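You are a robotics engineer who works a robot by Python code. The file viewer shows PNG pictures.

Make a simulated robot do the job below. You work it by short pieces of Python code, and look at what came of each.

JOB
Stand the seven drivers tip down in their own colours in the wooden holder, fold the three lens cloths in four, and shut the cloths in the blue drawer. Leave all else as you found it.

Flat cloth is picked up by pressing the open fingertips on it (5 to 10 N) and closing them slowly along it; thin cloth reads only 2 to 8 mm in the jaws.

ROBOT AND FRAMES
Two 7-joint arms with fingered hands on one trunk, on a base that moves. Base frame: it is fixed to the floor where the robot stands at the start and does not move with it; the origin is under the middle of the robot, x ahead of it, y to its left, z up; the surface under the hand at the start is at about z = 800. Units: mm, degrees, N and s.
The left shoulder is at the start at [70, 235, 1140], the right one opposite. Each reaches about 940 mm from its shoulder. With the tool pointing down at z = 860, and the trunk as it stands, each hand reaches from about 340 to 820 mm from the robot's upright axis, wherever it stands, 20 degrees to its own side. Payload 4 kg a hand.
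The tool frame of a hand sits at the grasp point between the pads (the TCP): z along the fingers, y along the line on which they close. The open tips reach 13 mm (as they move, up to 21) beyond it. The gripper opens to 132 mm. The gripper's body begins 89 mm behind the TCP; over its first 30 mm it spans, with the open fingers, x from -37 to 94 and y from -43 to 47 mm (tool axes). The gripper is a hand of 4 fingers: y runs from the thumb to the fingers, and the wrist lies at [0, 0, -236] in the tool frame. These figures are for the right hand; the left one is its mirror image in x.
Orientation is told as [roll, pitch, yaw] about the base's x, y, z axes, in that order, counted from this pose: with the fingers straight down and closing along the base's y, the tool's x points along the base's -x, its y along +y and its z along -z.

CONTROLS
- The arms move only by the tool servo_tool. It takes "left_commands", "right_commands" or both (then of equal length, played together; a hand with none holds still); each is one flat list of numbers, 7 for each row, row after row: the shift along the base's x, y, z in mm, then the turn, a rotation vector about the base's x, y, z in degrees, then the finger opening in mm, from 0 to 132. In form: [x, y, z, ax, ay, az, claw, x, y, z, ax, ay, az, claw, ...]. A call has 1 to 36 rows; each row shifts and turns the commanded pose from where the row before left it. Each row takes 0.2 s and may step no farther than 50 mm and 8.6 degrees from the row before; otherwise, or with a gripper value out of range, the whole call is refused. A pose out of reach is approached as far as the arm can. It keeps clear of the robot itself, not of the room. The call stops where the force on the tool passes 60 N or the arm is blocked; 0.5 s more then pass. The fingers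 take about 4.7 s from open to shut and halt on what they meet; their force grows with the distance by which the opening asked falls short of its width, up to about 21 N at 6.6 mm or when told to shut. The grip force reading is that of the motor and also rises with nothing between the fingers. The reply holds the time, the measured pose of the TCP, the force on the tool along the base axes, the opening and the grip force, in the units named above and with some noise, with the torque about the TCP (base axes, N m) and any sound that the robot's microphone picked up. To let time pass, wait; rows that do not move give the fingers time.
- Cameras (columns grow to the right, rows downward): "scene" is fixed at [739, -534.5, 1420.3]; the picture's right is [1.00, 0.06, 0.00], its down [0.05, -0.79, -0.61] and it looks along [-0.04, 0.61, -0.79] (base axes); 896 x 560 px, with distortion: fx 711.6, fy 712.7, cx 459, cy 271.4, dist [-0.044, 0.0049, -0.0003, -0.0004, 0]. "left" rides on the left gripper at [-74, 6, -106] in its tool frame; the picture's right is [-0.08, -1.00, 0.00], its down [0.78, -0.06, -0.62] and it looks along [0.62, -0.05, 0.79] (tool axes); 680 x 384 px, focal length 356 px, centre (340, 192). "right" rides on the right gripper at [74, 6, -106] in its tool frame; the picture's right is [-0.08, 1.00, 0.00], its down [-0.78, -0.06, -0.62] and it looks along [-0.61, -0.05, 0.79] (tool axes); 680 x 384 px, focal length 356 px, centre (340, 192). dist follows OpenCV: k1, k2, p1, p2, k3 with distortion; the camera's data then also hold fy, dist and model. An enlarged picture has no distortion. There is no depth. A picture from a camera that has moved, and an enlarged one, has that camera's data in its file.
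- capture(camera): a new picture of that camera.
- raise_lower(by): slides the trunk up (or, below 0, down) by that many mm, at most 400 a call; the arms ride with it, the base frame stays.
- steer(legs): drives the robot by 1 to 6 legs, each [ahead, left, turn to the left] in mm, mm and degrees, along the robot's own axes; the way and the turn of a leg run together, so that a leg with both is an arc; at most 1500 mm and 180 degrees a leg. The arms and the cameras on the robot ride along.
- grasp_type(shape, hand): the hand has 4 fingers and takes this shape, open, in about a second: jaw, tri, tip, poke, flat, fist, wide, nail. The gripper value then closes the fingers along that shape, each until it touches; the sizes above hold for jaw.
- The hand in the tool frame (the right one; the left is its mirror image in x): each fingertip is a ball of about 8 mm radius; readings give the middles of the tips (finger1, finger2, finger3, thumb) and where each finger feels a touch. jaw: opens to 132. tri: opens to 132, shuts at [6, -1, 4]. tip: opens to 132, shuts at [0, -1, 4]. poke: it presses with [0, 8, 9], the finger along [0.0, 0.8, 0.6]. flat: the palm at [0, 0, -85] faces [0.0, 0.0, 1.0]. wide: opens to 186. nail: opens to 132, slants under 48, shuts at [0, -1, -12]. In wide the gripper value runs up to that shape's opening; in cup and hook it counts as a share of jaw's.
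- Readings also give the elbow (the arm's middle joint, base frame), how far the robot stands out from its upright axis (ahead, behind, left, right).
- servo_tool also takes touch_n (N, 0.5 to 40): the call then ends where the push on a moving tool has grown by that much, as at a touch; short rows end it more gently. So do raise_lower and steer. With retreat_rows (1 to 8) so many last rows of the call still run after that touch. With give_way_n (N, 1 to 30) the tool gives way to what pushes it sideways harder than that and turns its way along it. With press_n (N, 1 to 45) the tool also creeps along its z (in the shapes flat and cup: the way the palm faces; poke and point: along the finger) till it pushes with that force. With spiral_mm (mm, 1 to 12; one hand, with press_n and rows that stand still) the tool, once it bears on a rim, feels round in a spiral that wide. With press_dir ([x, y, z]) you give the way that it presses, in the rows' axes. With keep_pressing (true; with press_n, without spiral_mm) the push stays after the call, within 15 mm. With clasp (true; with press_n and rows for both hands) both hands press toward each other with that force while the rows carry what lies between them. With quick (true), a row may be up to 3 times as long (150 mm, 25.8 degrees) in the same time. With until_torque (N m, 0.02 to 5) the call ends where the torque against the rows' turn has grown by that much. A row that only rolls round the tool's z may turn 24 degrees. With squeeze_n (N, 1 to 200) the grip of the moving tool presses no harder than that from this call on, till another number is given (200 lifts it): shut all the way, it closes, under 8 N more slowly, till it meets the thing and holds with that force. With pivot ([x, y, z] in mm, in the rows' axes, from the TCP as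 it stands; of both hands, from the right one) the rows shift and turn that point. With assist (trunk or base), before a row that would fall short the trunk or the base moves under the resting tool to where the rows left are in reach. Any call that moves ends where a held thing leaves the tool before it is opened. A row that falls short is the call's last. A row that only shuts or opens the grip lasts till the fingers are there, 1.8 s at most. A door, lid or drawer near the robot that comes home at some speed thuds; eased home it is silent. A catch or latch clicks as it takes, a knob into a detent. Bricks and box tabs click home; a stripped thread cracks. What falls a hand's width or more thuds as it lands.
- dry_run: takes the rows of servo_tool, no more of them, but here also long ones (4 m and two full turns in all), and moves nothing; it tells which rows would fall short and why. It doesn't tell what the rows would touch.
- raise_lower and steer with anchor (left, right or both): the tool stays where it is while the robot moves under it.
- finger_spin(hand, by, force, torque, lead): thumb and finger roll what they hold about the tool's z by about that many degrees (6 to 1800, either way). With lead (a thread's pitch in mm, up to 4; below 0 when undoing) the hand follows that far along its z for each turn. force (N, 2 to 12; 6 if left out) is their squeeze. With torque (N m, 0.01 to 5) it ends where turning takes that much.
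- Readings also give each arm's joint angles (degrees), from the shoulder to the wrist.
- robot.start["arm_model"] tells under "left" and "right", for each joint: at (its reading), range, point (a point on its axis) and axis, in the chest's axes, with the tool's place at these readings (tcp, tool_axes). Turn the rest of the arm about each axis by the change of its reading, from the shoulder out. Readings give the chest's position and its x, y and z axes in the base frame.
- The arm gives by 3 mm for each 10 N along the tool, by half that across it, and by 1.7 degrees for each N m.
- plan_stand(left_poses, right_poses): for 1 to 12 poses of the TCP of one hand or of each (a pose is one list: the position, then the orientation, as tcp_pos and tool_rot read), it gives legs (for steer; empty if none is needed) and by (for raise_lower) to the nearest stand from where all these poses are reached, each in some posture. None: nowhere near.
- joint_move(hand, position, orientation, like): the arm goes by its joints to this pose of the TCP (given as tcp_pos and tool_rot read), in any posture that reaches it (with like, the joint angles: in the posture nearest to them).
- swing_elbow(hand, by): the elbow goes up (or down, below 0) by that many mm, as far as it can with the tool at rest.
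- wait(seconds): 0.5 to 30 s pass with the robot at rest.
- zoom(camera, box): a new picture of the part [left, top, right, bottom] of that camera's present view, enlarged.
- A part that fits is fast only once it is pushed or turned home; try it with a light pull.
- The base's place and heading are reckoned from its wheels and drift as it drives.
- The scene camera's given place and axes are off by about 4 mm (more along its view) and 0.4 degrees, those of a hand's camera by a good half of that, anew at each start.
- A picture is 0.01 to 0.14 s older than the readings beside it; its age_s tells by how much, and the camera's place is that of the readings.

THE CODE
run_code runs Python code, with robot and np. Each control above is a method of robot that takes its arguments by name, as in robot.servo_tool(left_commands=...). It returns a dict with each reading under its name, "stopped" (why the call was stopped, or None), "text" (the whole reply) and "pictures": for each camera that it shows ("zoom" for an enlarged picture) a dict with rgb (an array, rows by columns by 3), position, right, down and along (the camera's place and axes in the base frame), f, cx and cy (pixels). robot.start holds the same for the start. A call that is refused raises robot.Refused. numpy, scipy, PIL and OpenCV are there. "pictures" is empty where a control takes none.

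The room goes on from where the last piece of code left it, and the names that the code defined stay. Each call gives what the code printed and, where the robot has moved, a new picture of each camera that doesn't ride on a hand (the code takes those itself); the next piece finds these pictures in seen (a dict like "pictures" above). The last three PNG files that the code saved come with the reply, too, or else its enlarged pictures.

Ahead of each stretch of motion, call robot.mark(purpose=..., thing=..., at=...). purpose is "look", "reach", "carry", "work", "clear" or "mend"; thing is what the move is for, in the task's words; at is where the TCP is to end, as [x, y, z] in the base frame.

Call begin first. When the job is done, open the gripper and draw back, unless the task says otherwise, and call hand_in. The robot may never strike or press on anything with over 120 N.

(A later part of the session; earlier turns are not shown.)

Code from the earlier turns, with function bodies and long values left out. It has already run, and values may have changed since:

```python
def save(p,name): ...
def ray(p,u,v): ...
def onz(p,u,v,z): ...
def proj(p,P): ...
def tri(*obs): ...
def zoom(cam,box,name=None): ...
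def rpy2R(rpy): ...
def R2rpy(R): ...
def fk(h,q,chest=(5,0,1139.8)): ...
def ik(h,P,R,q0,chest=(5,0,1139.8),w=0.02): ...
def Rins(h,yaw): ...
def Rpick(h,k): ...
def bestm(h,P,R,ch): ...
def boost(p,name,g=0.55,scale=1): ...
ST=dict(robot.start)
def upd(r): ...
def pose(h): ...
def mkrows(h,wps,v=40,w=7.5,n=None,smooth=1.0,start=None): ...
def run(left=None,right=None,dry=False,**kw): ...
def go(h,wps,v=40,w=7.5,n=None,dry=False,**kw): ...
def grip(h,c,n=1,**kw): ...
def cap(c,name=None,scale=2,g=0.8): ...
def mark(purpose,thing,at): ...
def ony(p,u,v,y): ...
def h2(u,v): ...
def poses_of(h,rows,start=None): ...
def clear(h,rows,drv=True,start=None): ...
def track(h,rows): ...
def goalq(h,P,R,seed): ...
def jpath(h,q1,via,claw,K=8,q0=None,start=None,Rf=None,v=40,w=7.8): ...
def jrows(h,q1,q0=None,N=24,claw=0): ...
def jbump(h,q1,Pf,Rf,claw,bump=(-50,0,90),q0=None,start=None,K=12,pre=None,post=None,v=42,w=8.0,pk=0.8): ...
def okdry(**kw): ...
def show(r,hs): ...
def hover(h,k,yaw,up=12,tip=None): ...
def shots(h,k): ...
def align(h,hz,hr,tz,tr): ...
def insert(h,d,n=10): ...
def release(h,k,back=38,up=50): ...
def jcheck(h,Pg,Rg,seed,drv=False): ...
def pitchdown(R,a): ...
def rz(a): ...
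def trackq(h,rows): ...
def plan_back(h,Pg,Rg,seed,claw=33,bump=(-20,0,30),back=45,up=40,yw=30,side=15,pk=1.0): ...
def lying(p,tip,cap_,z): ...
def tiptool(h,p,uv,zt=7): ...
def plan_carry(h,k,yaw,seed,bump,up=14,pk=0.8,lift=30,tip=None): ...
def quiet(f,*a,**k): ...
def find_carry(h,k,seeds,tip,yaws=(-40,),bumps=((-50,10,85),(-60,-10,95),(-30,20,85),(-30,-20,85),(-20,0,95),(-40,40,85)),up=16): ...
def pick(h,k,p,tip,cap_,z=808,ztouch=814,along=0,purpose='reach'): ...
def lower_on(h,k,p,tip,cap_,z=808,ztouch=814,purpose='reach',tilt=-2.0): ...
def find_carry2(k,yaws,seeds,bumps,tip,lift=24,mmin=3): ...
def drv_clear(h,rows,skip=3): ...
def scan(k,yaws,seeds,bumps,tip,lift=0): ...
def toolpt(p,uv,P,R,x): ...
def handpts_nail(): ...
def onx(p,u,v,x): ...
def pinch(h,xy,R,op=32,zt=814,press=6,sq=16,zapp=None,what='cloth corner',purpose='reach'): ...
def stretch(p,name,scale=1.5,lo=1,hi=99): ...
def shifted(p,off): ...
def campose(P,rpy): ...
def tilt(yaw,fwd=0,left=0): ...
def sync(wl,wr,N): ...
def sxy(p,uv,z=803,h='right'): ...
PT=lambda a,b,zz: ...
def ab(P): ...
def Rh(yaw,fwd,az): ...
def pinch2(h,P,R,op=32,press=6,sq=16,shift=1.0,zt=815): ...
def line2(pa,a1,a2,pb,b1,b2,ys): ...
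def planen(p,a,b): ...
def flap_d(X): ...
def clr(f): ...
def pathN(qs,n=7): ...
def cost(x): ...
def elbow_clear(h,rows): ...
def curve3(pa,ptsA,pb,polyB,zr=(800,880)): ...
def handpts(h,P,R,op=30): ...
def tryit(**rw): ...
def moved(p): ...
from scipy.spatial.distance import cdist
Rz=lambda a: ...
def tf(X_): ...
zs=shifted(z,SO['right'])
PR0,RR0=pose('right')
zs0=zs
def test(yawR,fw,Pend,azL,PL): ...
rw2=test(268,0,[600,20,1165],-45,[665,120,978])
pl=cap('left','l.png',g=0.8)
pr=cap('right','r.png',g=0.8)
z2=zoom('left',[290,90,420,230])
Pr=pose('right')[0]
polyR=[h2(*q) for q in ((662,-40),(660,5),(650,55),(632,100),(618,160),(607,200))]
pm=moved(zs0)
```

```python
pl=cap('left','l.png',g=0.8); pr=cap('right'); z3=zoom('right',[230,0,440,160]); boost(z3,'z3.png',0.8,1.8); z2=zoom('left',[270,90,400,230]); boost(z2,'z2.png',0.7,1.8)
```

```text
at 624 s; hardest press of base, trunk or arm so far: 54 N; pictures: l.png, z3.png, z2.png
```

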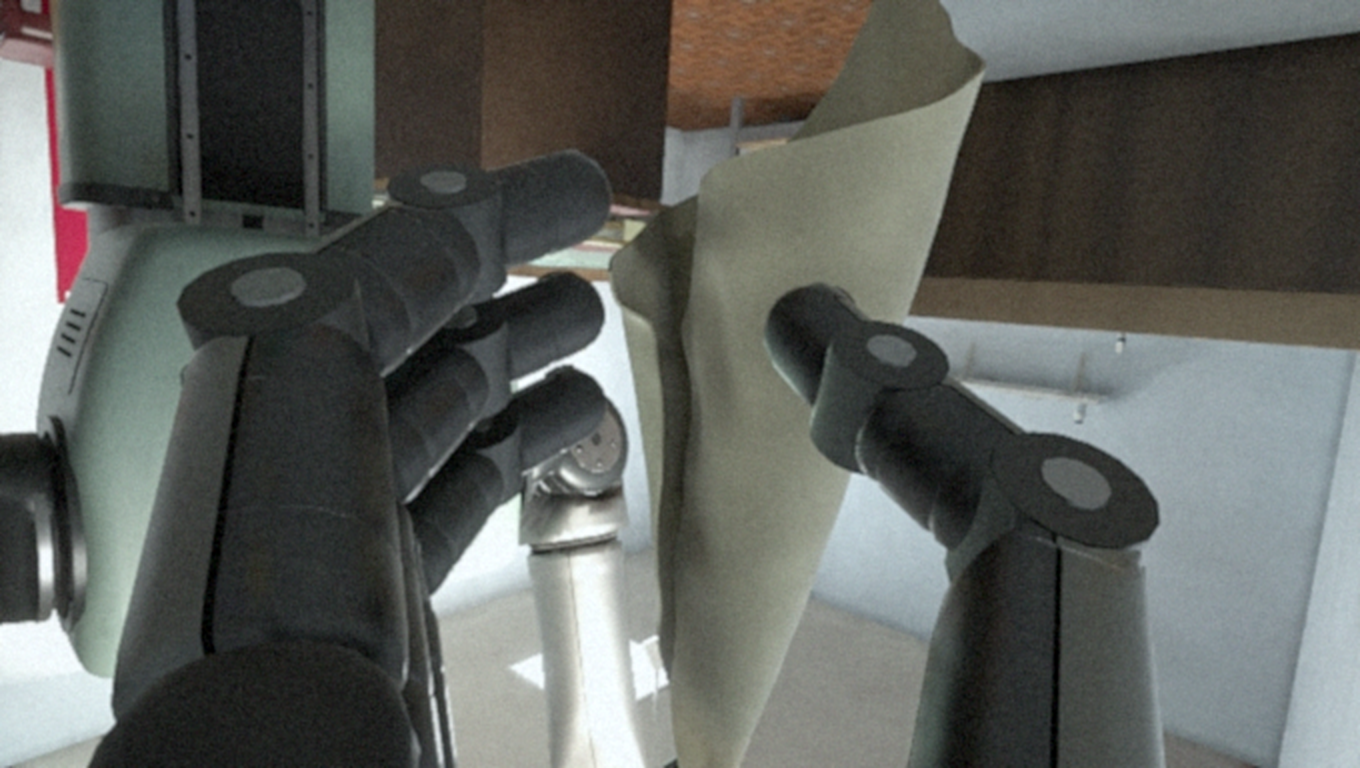

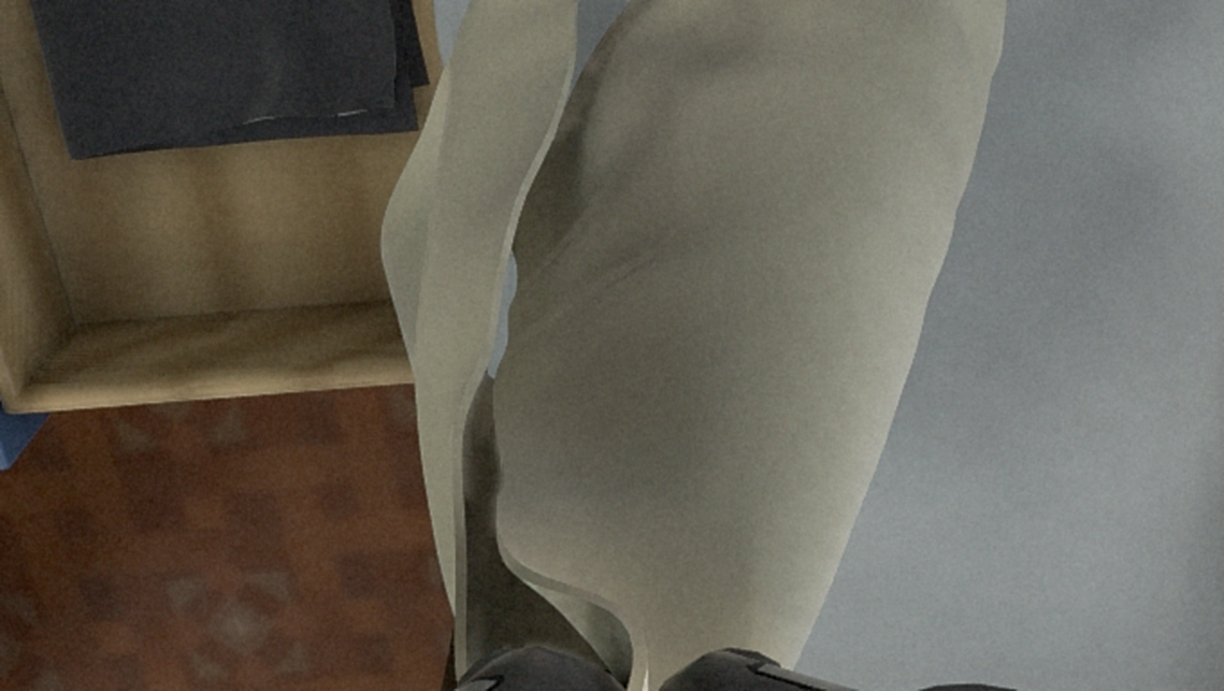

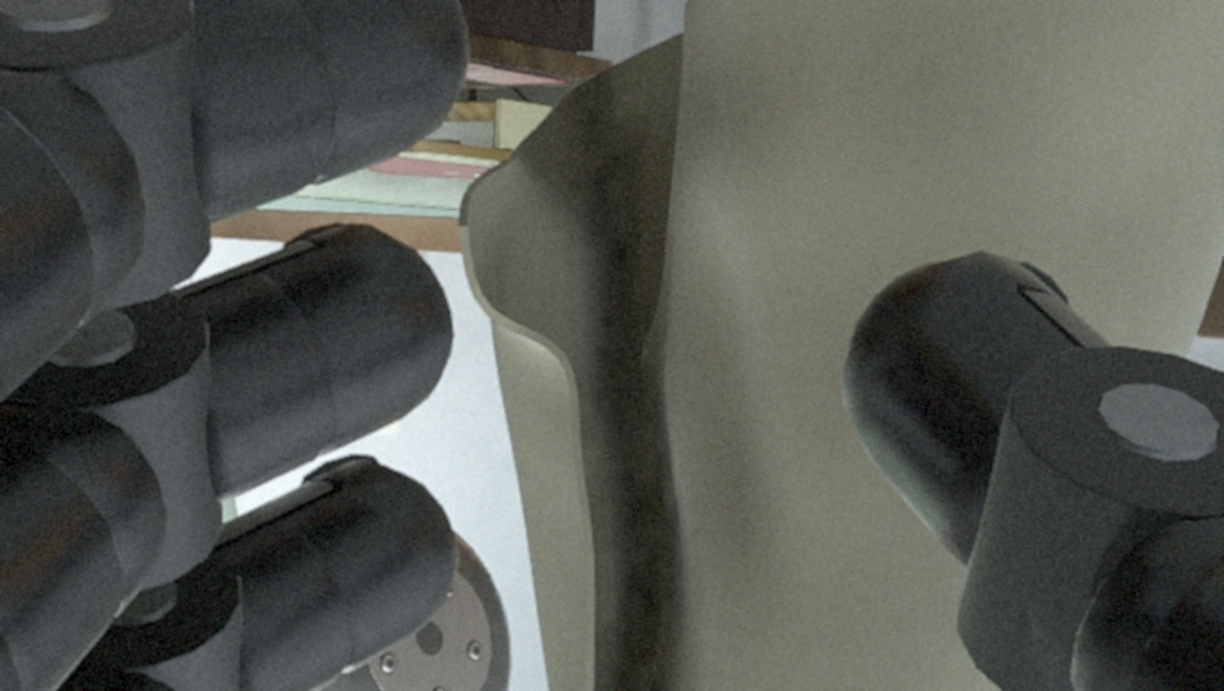

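```python
polyR=np.array([(580,-60),(577,0),(570,80),(540,160),(515,220),(500,320),(490,370),(465,420),(458,600)])/1.8
dense=np.vstack([np.linspace(a,b,30) for a,b in zip(polyR[:-1],polyR[1:])])
for uv in ((464,225),(475,290),(510,325),(560,352),(578,400),(590,550),(595,690)):
    o,d=ray(z2,uv[0]/1.8,uv[1]/1.8)
    e,t_=min((np.linalg.norm(dense-proj(z3,o+d*t),axis=1).min(),t) for t in np.arange(150,300,0.5)); X_=o+d*t_
    print(uv,round(e,1),X_.round(1),(proj(z3,X_)*1.8).round(0),tf(X_),int(np.linalg.norm(X_-Pr)))
o,d=ray(z2,464/1.8,225/1.8)
print([((o+d*t).round(0).tolist(),int(np.linalg.norm(o+d*t-Pr)),(proj(z3,o+d*t)*1.8).round(0).tolist()) for t in (180,200,220,240,260)])
print(Pr)
```

```text
(464, 225) 58.5 [580.2  61.8 964.4] [ 494. -121.] [38.7 20.1 93.7] 205
(475, 290) 51.6 [582.6  61.5 972.6] [ 504. -114.] [45.1 18.1 88.4] 197
(510, 325) 34.2 [586.6  58.8 976.7] [529. -95.] [48.2 13.3 85.5] 192
(560, 352) 10.1 [592.1  54.9 979.7] [565. -70.] [50.2  6.7 83.1] 188
(578, 400) 0.1 [594.6  53.7 985.7] [580. -58.] [54.9  4.  79.3] 182
(590, 550) 0.5 [ 594.5   49.6 1005.6] [578.  -7.] [73.6  1.2 72. ] 161
(595, 690) 0.6 [ 594.    46.5 1025.1] [573.  43.] [91.7 -0.8 64.4] 142
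[([618.0, 95.0, 965.0], 214, [693.0, -402.0]), ([603.0, 82.0, 965.0], 209, [609.0, -283.0]), ([588.0, 68.0, 965.0], 206, [531.0, -173.0]), ([573.0, 55.0, 964.0], 205, [458.0, -70.0]), ([558.0, 42.0, 964.0], 205, [391.0, 25.0])]
[ 599.4   17.8 1164.1]
at 624 s; hardest press of base, trunk or arm so far: 54 N; pictures: none, as the robot has not moved
```

```python
z2a=z2; RLg=Rz(-30)@tilt(90,0,-66)
rows=mkrows('left',[([622,120,985],RLg,26)],v=14,w=4); t=tryit(left=rows); print(t); c=elbow_clear('left',rows)
if t=='OK' and c>20:
    mark('reach','beige cloth, second corner',[622,120,985]); r=run(left=rows)
    pl=cap('left','l.png',g=0.8); z2=zoom('left',[270,70,400,210]); boost(z2,'z2.png',0.7,1.8)
```

```text
OK
elbow: flap 669 left wall 73 q end [ 104.   45. -111.   86.  -46.   74.  -54.] [ 452.  470. 1191.]
t 626.0 stopped: None
  left [621.4, 120.5, 985.1] [0.9, 66.0, 60.7] F [-0.3, 0.6, -0.3] op 26.0 g 0.0 q [104, 46, -110, 87, -49, 73, -55] el [451, 472, 1188]
at 626 s; hardest press of base, trunk or arm so far: 54 N; pictures: scene, l.png, z2.png
```

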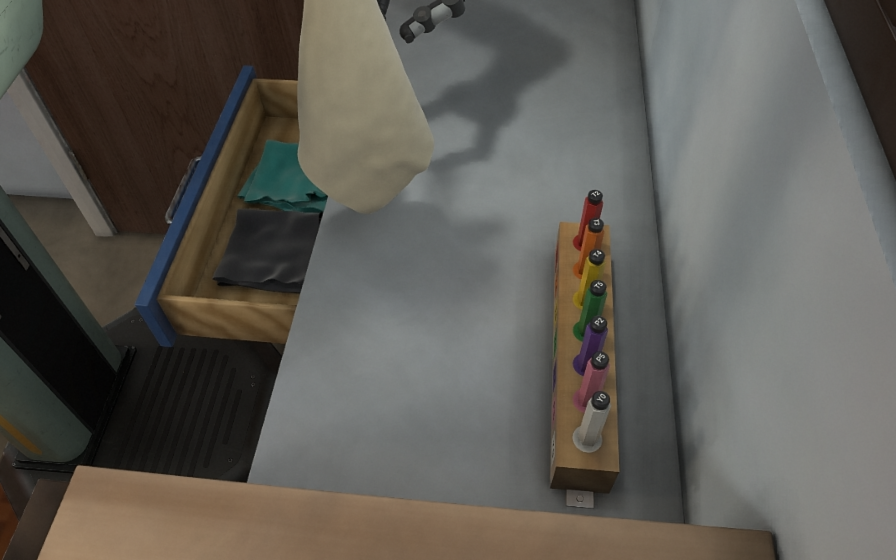

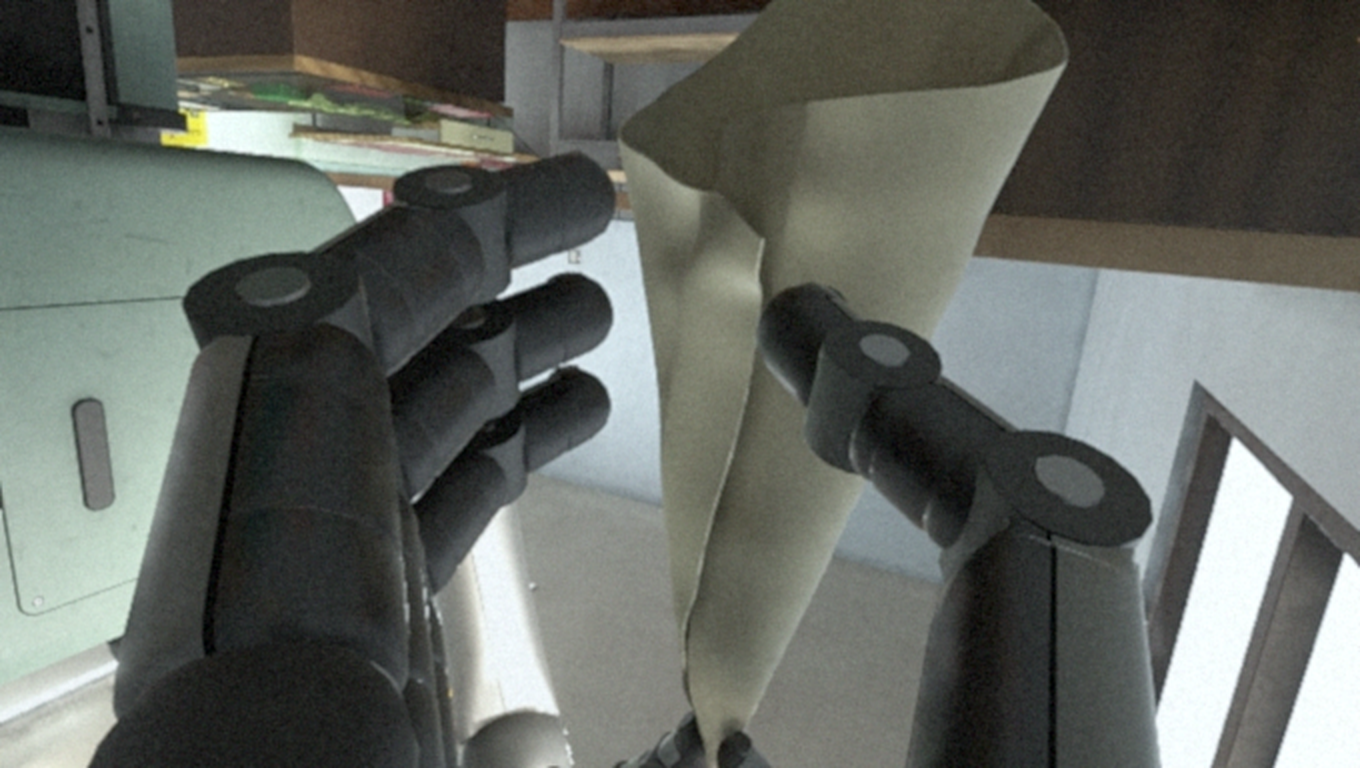

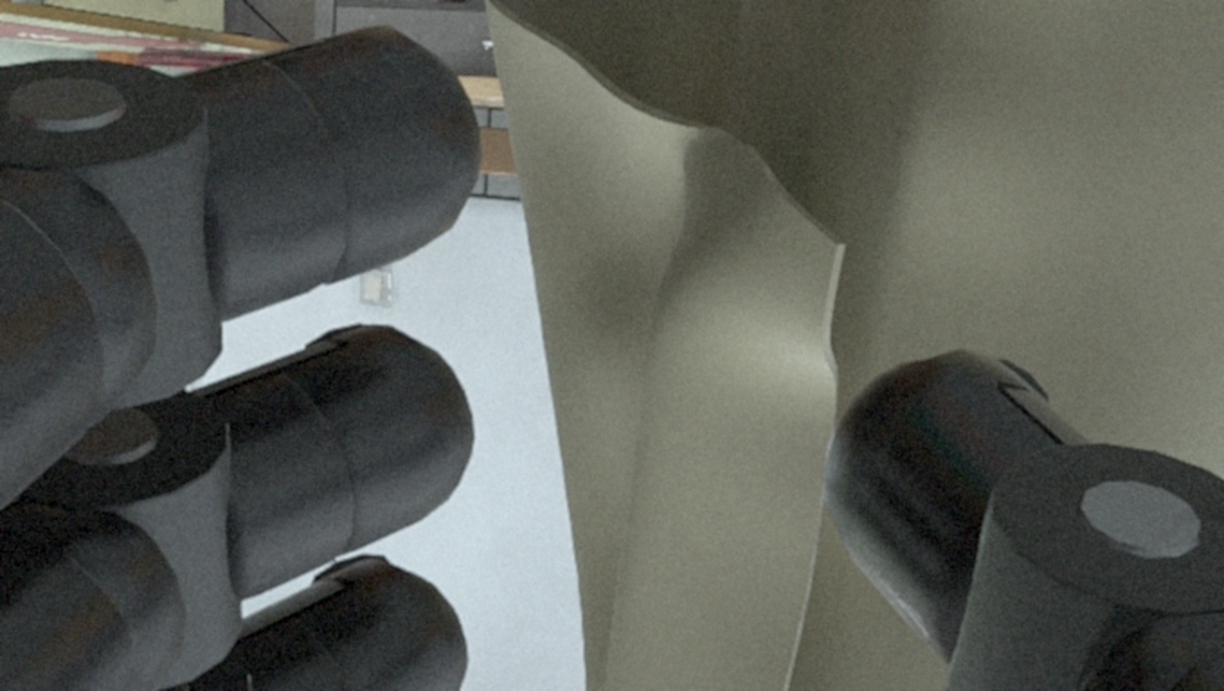

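```python
P,R=pose('left')
C0=tri((z2a,464/1.8,225/1.8),(z2,841/1.8,244/1.8)); print(C0,tf(C0[0]),np.linalg.norm(C0[0]-Pr))
print('e_a'); Ea=curve3(z2,np.array([(829,320),(835,375),(822,520),(795,680)])/1.8,z2a,np.array([(464,225),(475,290),(510,325),(560,352),(578,400),(590,550),(595,690)])/1.8,zr=(950,1030)); print([tf(x) for x in Ea])
o,d=ray(z2,750/1.8,148/1.8); print([( (o+d*t).round(0).tolist(),(proj(z2a,o+d*t)*1.8).round(0).tolist()) for t in (180,190,200,210,220)])
o,d=ray(z2,700/1.8,127/1.8); print([( (o+d*t).round(0).tolist(),(proj(z2a,o+d*t)*1.8).round(0).tolist()) for t in (190,200,210,220,230)])
```

```text
(array([629.3 , 105.72, 965.3 ]), [0.16, 0.16]) [-14.4 -14.4  16.1] 219.41761237569168
e_a
[461. 178.] 2.7 [627.8 102.9 971.5]
[464. 208.] 2.3 [621.   82.9 978. ]
[457. 289.] 2.1 [618.3  75.6 993. ]
[442. 378.] 0.8 [ 614.8   69.3 1011.5]
[array([ -7.4, -14.5,  16.5]), array([  6.9, -18.5,  32.7]), array([ 23.8, -19.8,  33.7]), array([ 43.6, -19.8,  32.7])]
[([605.0, 70.0, 958.0], [553.0, 175.0]), ([600.0, 61.0, 958.0], [582.0, 179.0]), ([596.0, 52.0, 958.0], [609.0, 183.0]), ([592.0, 43.0, 958.0], [633.0, 187.0]), ([588.0, 34.0, 958.0], [656.0, 190.0])]
[([596.0, 64.0, 957.0], [541.0, 163.0]), ([591.0, 55.0, 956.0], [567.0, 167.0]), ([587.0, 46.0, 956.0], [591.0, 170.0]), ([582.0, 37.0, 956.0], [613.0, 173.0]), ([578.0, 28.0, 956.0], [634.0, 176.0])]
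at 626 s; hardest press of base, trunk or arm so far: 54 N; pictures: none, as the robot has not moved
```

```python
upd(robot.wait(seconds=2.0))
pl=cap('left','l.png',g=0.8); z3=zoom('right',[230,0,440,160]); boost(z3,'z3.png',0.8,1.8); z=zoom('scene',[340,0,470,80]); boost(z,'z.png',0.8,1.4)
```

```text
at 628 s; hardest press of base, trunk or arm so far: 54 N; pictures: scene, l.png, z3.png, z.png
```

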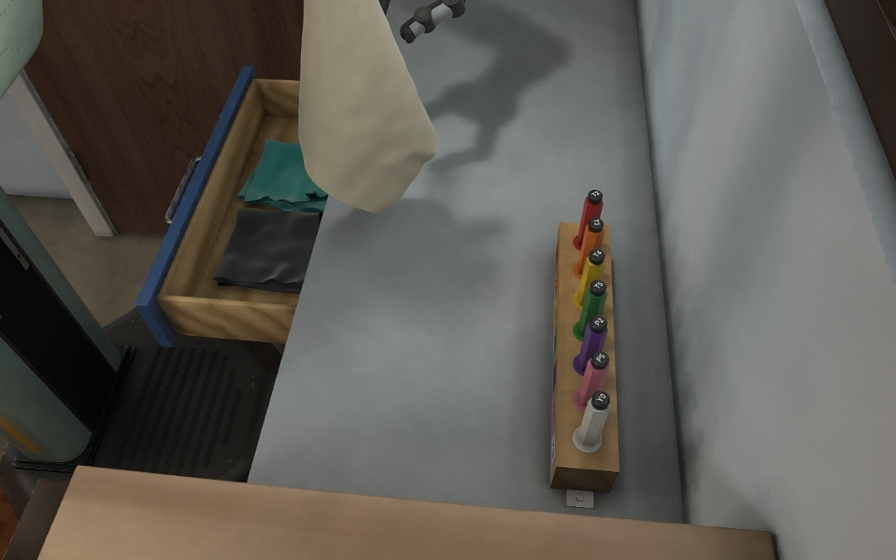

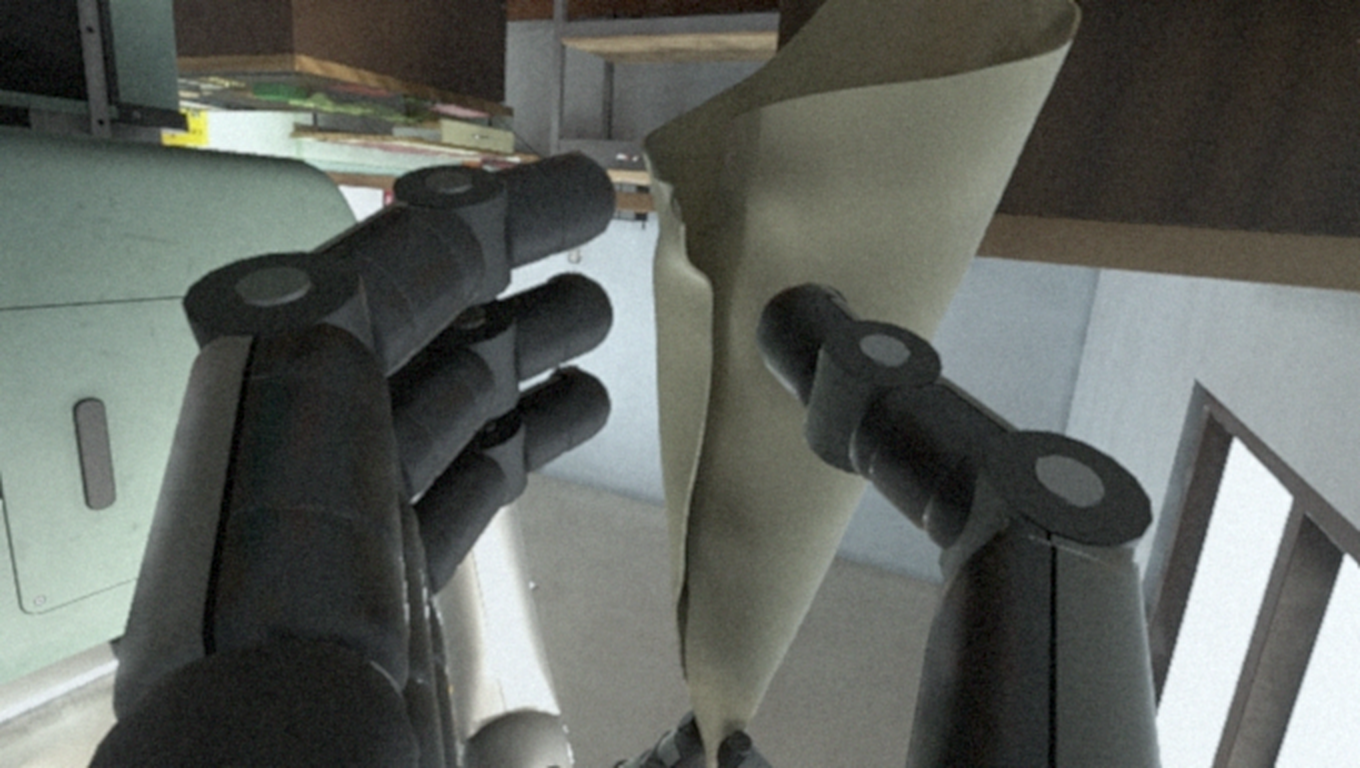

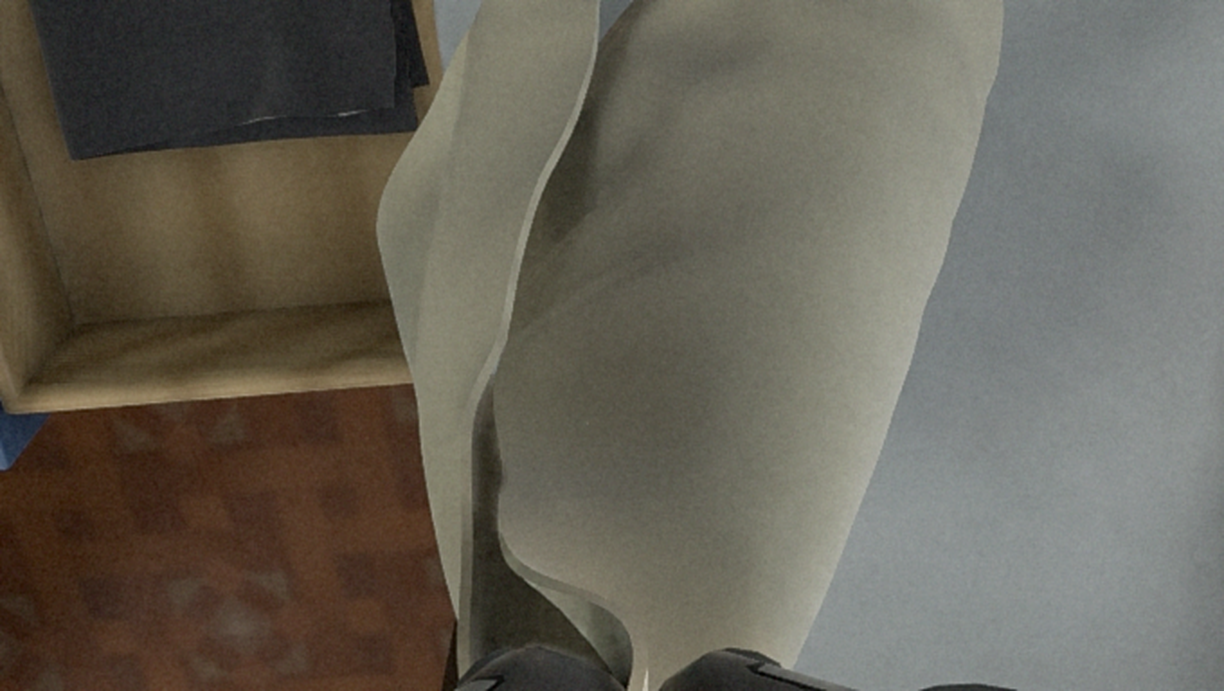

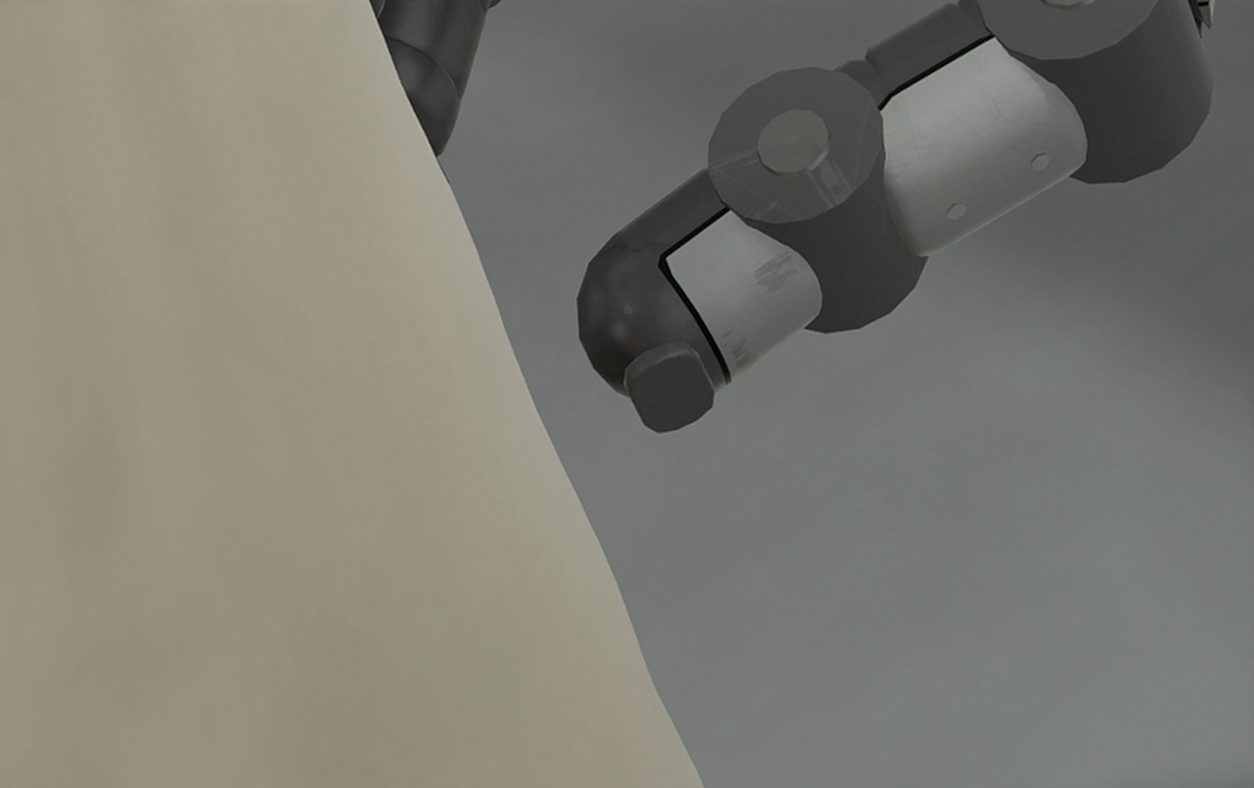

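```python
z2=zoom('left',[270,70,400,230]); z3=zoom('right',[230,0,440,160]); boost(z3,'z3.png',0.8,1.8); boost(z2,'z2.png',0.7,1.8)
```

```text
at 628 s; hardest press of base, trunk or arm so far: 54 N; pictures: z3.png, z2.png
```

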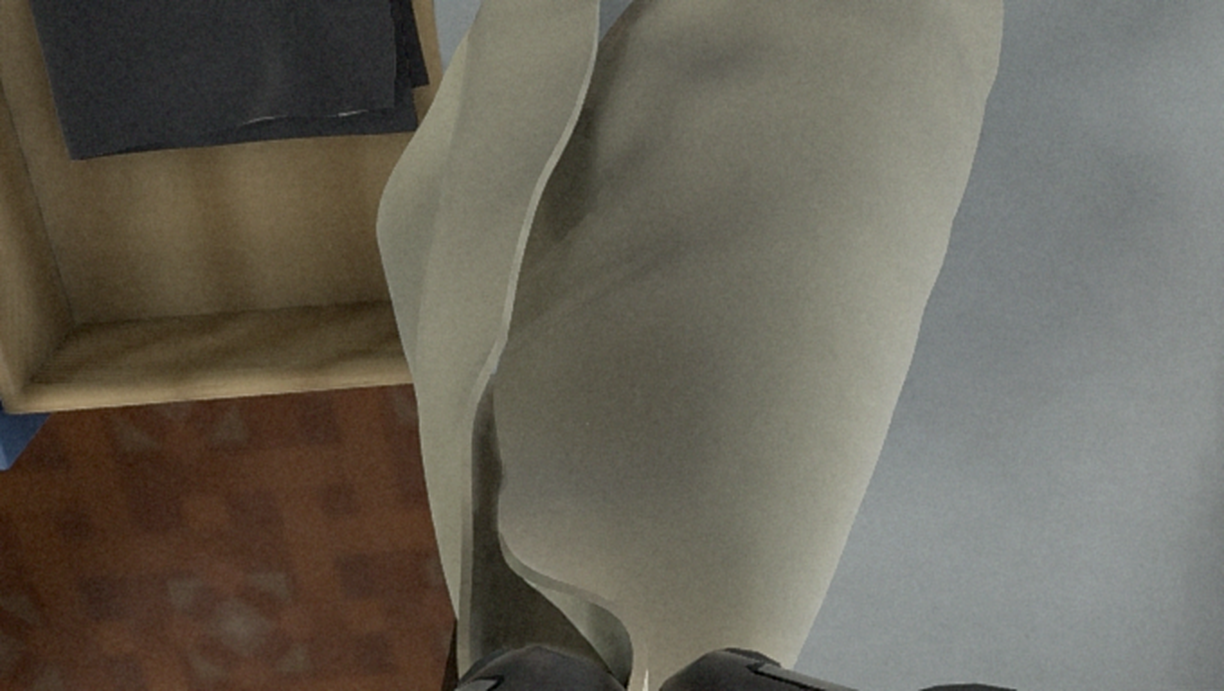

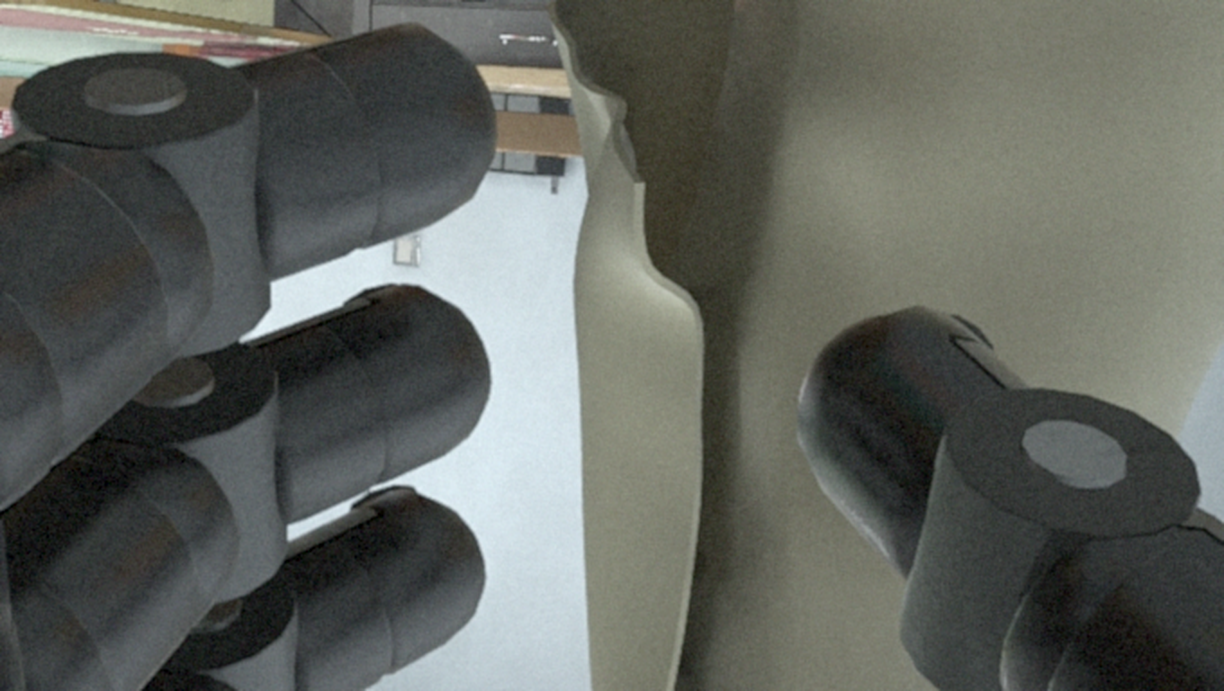

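```python
P,R=pose('left')
polyR=np.array([(600,-80),(599,0),(594,60),(575,120),(545,180),(520,260),(503,340),(475,410),(468,600)])/1.8
dense=np.vstack([np.linspace(a,b,30) for a,b in zip(polyR[:-1],polyR[1:])])
for uv in ((700,320),(702,420),(694,550),(677,690)):
    o,d=ray(z2,uv[0]/1.8,uv[1]/1.8)
    e,t_=min((np.linalg.norm(dense-proj(z3,o+d*t),axis=1).min(),t) for t in np.arange(150,300,0.5)); X_=o+d*t_
    print(uv,round(e,1),t_,X_.round(1),(proj(z3,X_)*1.8).round(0),tf(X_),int(np.linalg.norm(X_-Pr)))
for uv in ((700,320),(702,420),(694,550),(640,183)):
    o,d=ray(z2,uv[0]/1.8,uv[1]/1.8)
    print([((o+d*t).round(0).tolist(),tf(o+d*t).round(0).tolist(),(proj(z3,o+d*t)*1.8).round(0).tolist()) for t in (175,190,205)])
```

```text
(700, 320) 6.5 197.0 [596.3  56.6 981.7] [589. -83.] [ 24.6 -10.2  63.3] 186
(702, 420) 1.1 197.0 [598.3  57.6 994.2] [598. -80.] [ 35.3 -11.3  56.5] 174
(694, 550) 0.2 200.0 [ 599.    57.9 1011.2] [599. -66.] [ 50.5 -11.6  49. ] 158
(677, 690) 0.4 202.0 [ 600.    61.4 1029.3] [600. -75.] [ 65.7 -10.6  38.4] 141
[([606.0, 76.0, 979.0], [14.0, -8.0, 44.0], [631.0, -238.0]), ([599.0, 63.0, 981.0], [21.0, -10.0, 57.0], [602.0, -131.0]), ([593.0, 49.0, 983.0], [29.0, -11.0, 70.0], [574.0, -30.0])]
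[([607.0, 77.0, 990.0], [23.0, -9.0, 38.0], [642.0, -242.0]), ([601.0, 64.0, 993.0], [31.0, -11.0, 51.0], [612.0, -130.0]), ([595.0, 50.0, 996.0], [40.0, -12.0, 63.0], [583.0, -24.0])]
[([609.0, 80.0, 1005.0], [35.0, -9.0, 30.0], [651.0, -260.0]), ([603.0, 67.0, 1009.0], [44.0, -11.0, 41.0], [620.0, -142.0]), ([597.0, 54.0, 1012.0], [54.0, -12.0, 53.0], [590.0, -29.0])]
[([598.0, 79.0, 965.0], [1.0, -1.0, 52.0], [584.0, -258.0]), ([591.0, 66.0, 965.0], [7.0, -1.0, 65.0], [554.0, -156.0]), ([584.0, 53.0, 966.0], [14.0, -2.0, 79.0], [525.0, -61.0])]
at 628 s; hardest press of base, trunk or arm so far: 54 N; pictures: none, as the robot has not moved
```

```python
za=shifted(z2a,[-3.3,0.5,0])
for nm,a,b in (('corner',(464,225),(640,183)),('knee',(566,362),(695,305))):
    X_,res=tri((za,a[0]/1.8,a[1]/1.8),(z2,b[0]/1.8,b[1]/1.8)); print(nm,X_.round(1),res,tf(X_))
```

```text
corner [593.6  70.4 964.8] [0.27, 0.27] [ 4.9 -1.  60.6]
knee [592.3  50.  980.9] [0.35, 0.35] [ 27.1 -10.   70.6]
at 628 s; hardest press of base, trunk or arm so far: 54 N; pictures: none, as the robot has not moved
```

```python
Pg=P+R@np.array([20,-7,77]); rows=mkrows('left',[(P+R@np.array([17,-7,40]),R,29),(Pg,R,27)],v=11); t=tryit(left=rows); print(t,Pg)
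if t=='OK':
    mark('reach','beige cloth, second corner',Pg); r=run(left=rows)
    pl=cap('left','l.png',g=0.7); z3=zoom('right',[200,0,440,180]); boost(z3,'z3.png',0.8,1.8)
```

```text
OK [588.17  49.01 971.91]
t 630.3 stopped: None
  left [588.5, 49.5, 971.5] [0.8, 66.0, 60.5] F [-0.8, 0.3, -0.3] op 26.0 g 0.2 q [94, 46, -98, 97, -44, 61, -44] el [458, 469, 1154]
at 631 s; hardest press of base, trunk or arm so far: 54 N; pictures: scene, l.png, z3.png
```

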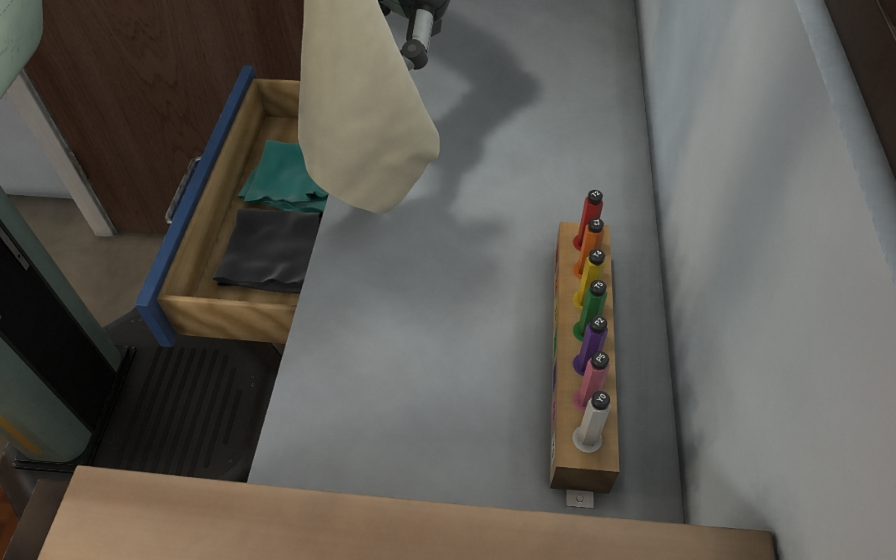

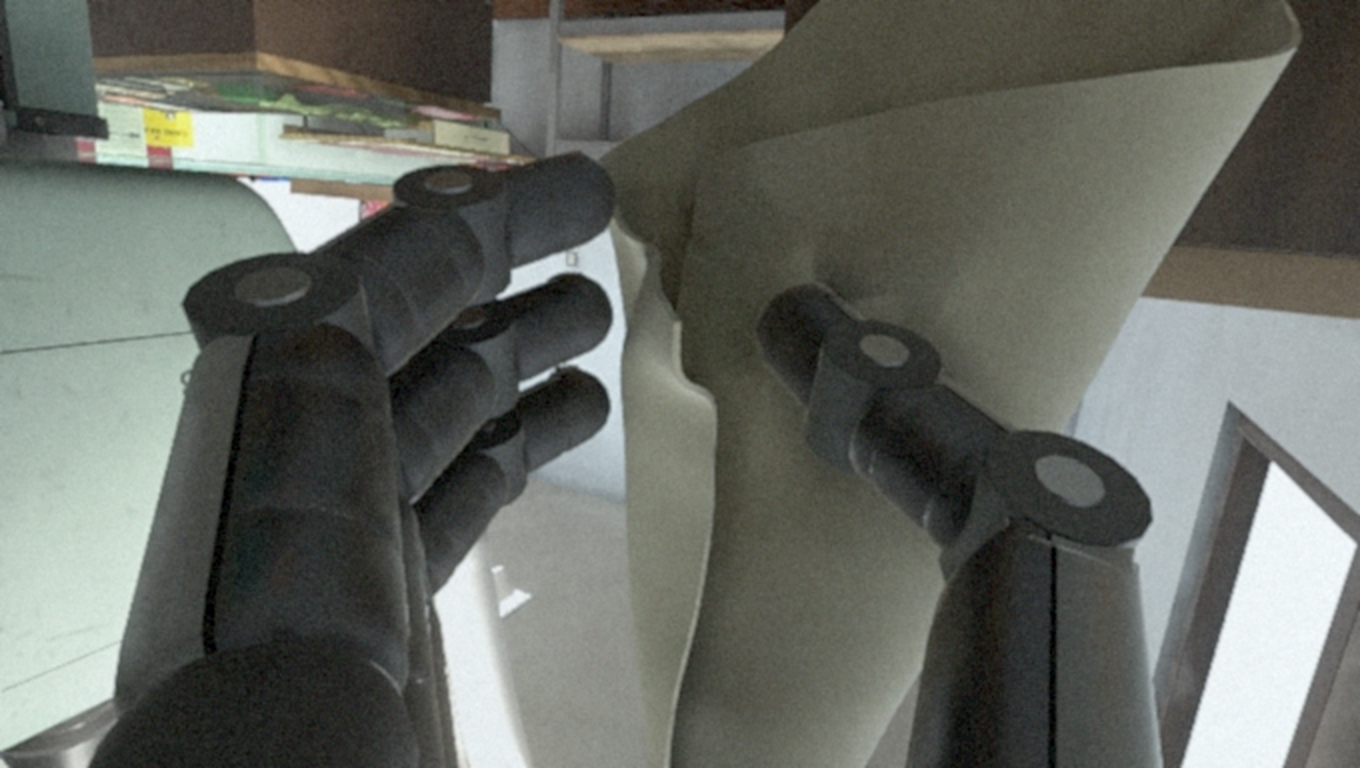

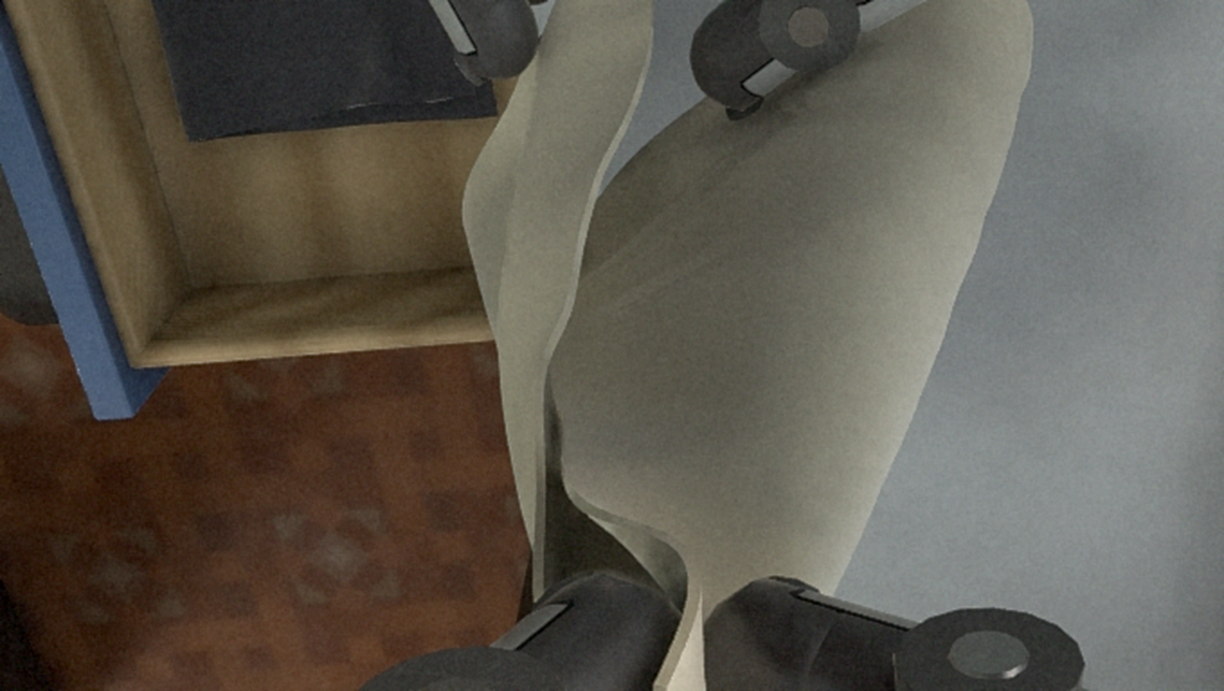

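```python
P,R=pose('left'); pl=cap('left','l.png',g=0.7); z3=zoom('right',[200,0,440,180]); boost(z3,'z3.png',0.8,1.8)
polyR=np.array([(648,-50),(652,0),(652,35),(640,90),(610,160),(592,210),(575,300),(548,370),(540,560)])/1.8
dense=np.vstack([np.linspace(a,b,30) for a,b in zip(polyR[:-1],polyR[1:])])
for uv in ((712,400),(716,450),(712,530),(698,620),(680,700)):
    o,d=ray(pl,*h2(*uv))
    e,t_=min((np.linalg.norm(dense-proj(z3,o+d*t),axis=1).min(),t) for t in np.arange(90,220,0.5)); X_=o+d*t_
    print(uv,round(e,1),t_,X_.round(1),(proj(z3,X_)*1.8).round(0),tf(X_))
o,d=ray(pl,*h2(678,322)); print([tf(o+d*t) for t in (110,120,130,140)])
print([ (proj(z3,P+R@np.array(q))*1.8).round(0) for q in ST['left_fingertips']])
```

```text
(712, 400) 0.4 129.5 [595.4  48.9 980.8] [650. -27.] [ 7.3 -6.2 -6.5]
(716, 450) 0.2 135.0 [595.8  45.9 991.1] [652.   1.] [17.8 -8.  -8.5]
(712, 530) 0.1 156.0 [ 591.    33.3 1013.8] [632. 109.] [ 43.9 -10.1  -5.6]
(698, 620) 0.3 145.5 [ 597.2   50.  1024.6] [652.  11.] [ 46.6  -6.9 -26. ]
(680, 700) 0.4 147.0 [ 598.3   57.3 1037.4] [650. -27.] [ 55.4  -4.1 -37.5]
[array([-14.1,   1.6, -14.4]), array([-8.7,  1.2, -6. ]), array([-3.2,  0.8,  2.4]), array([ 2.2,  0.5, 10.8])]
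[array([ 525., -124.]), array([504., -61.]), array([473.,  17.]), array([711.,  43.])]
at 631 s; hardest press of base, trunk or arm so far: 54 N; pictures: l.png, z3.png
```

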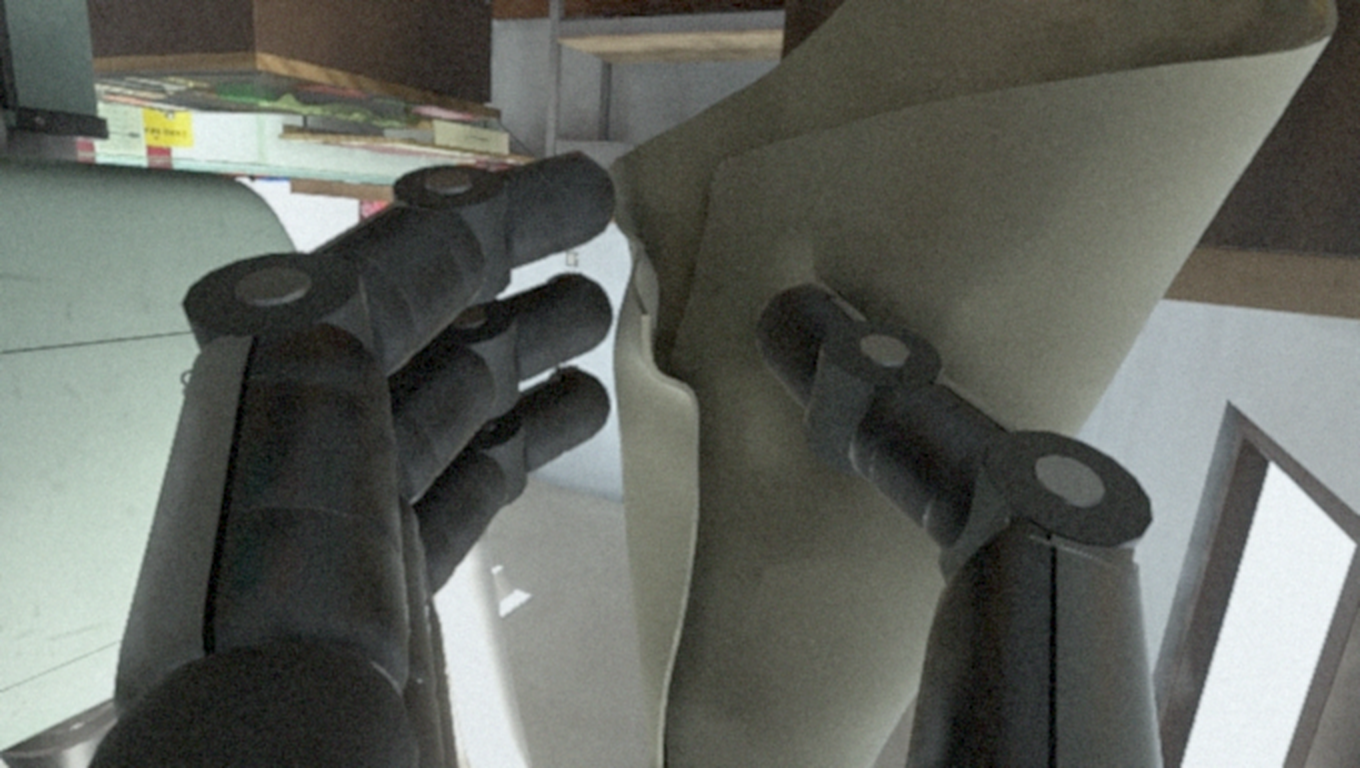

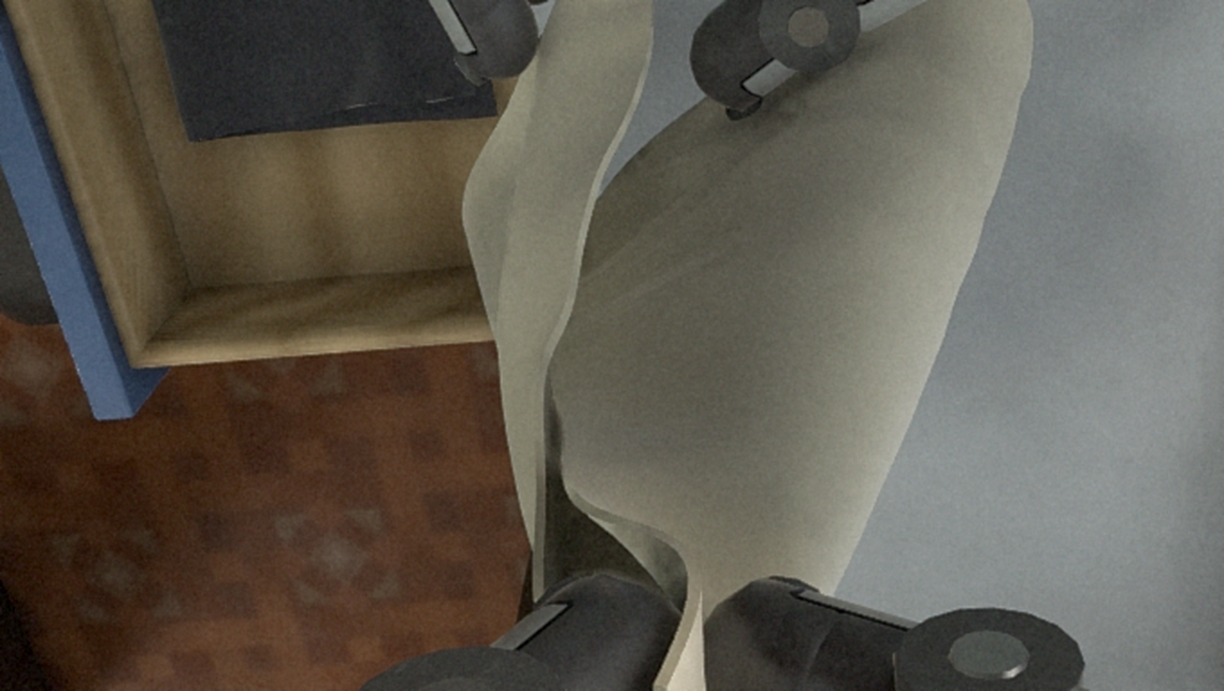

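```python
Pg=P+R@np.array([6,5,10]); mark('reach','beige cloth, second corner',Pg)
r=go('left',[(Pg,R,16)],v=5,n=4)
pa_=cap('left','la.png',g=0.7)
r=run(left=[[0,0,0,0,0,0,c] for c in (10,4,0,0,0)],squeeze_n=10); print(r['left_fingertips'])
pl=cap('left','l.png',g=0.7); z3=zoom('right',[200,0,440,180]); boost(z3,'z3.png',0.8,1.8)
```

```text
t 632.6 stopped: None
  left [578.4, 41.4, 973.8] [0.8, 66.0, 60.6] F [-0.5, 0.4, -0.1] op 15.3 g 0.1 q [94, 47, -97, 99, -43, 59, -42] el [456, 471, 1150]
t 635.9 stopped: None
  left [578.5, 41.4, 973.8] [0.8, 66.0, 60.6] F [-0.4, 0.4, -0.1] op 3.9 g 10.0 q [94, 47, -97, 99, -43, 59, -42] el [456, 471, 1151]
   ['left_mean force: [-0.59, 0.32, -0.13]', 'right_mean force: [-0.11, -0.34, -0.25]']
[[-23.0, 6.2, 2.9], [-0.6, 11.7, 5.1], [22.5, 4.8, 3.6], [0.5, -5.4, 0.6]]
at 637 s; hardest press of base, trunk or arm so far: 54 N; pictures: scene, la.png, l.png, z3.png
```

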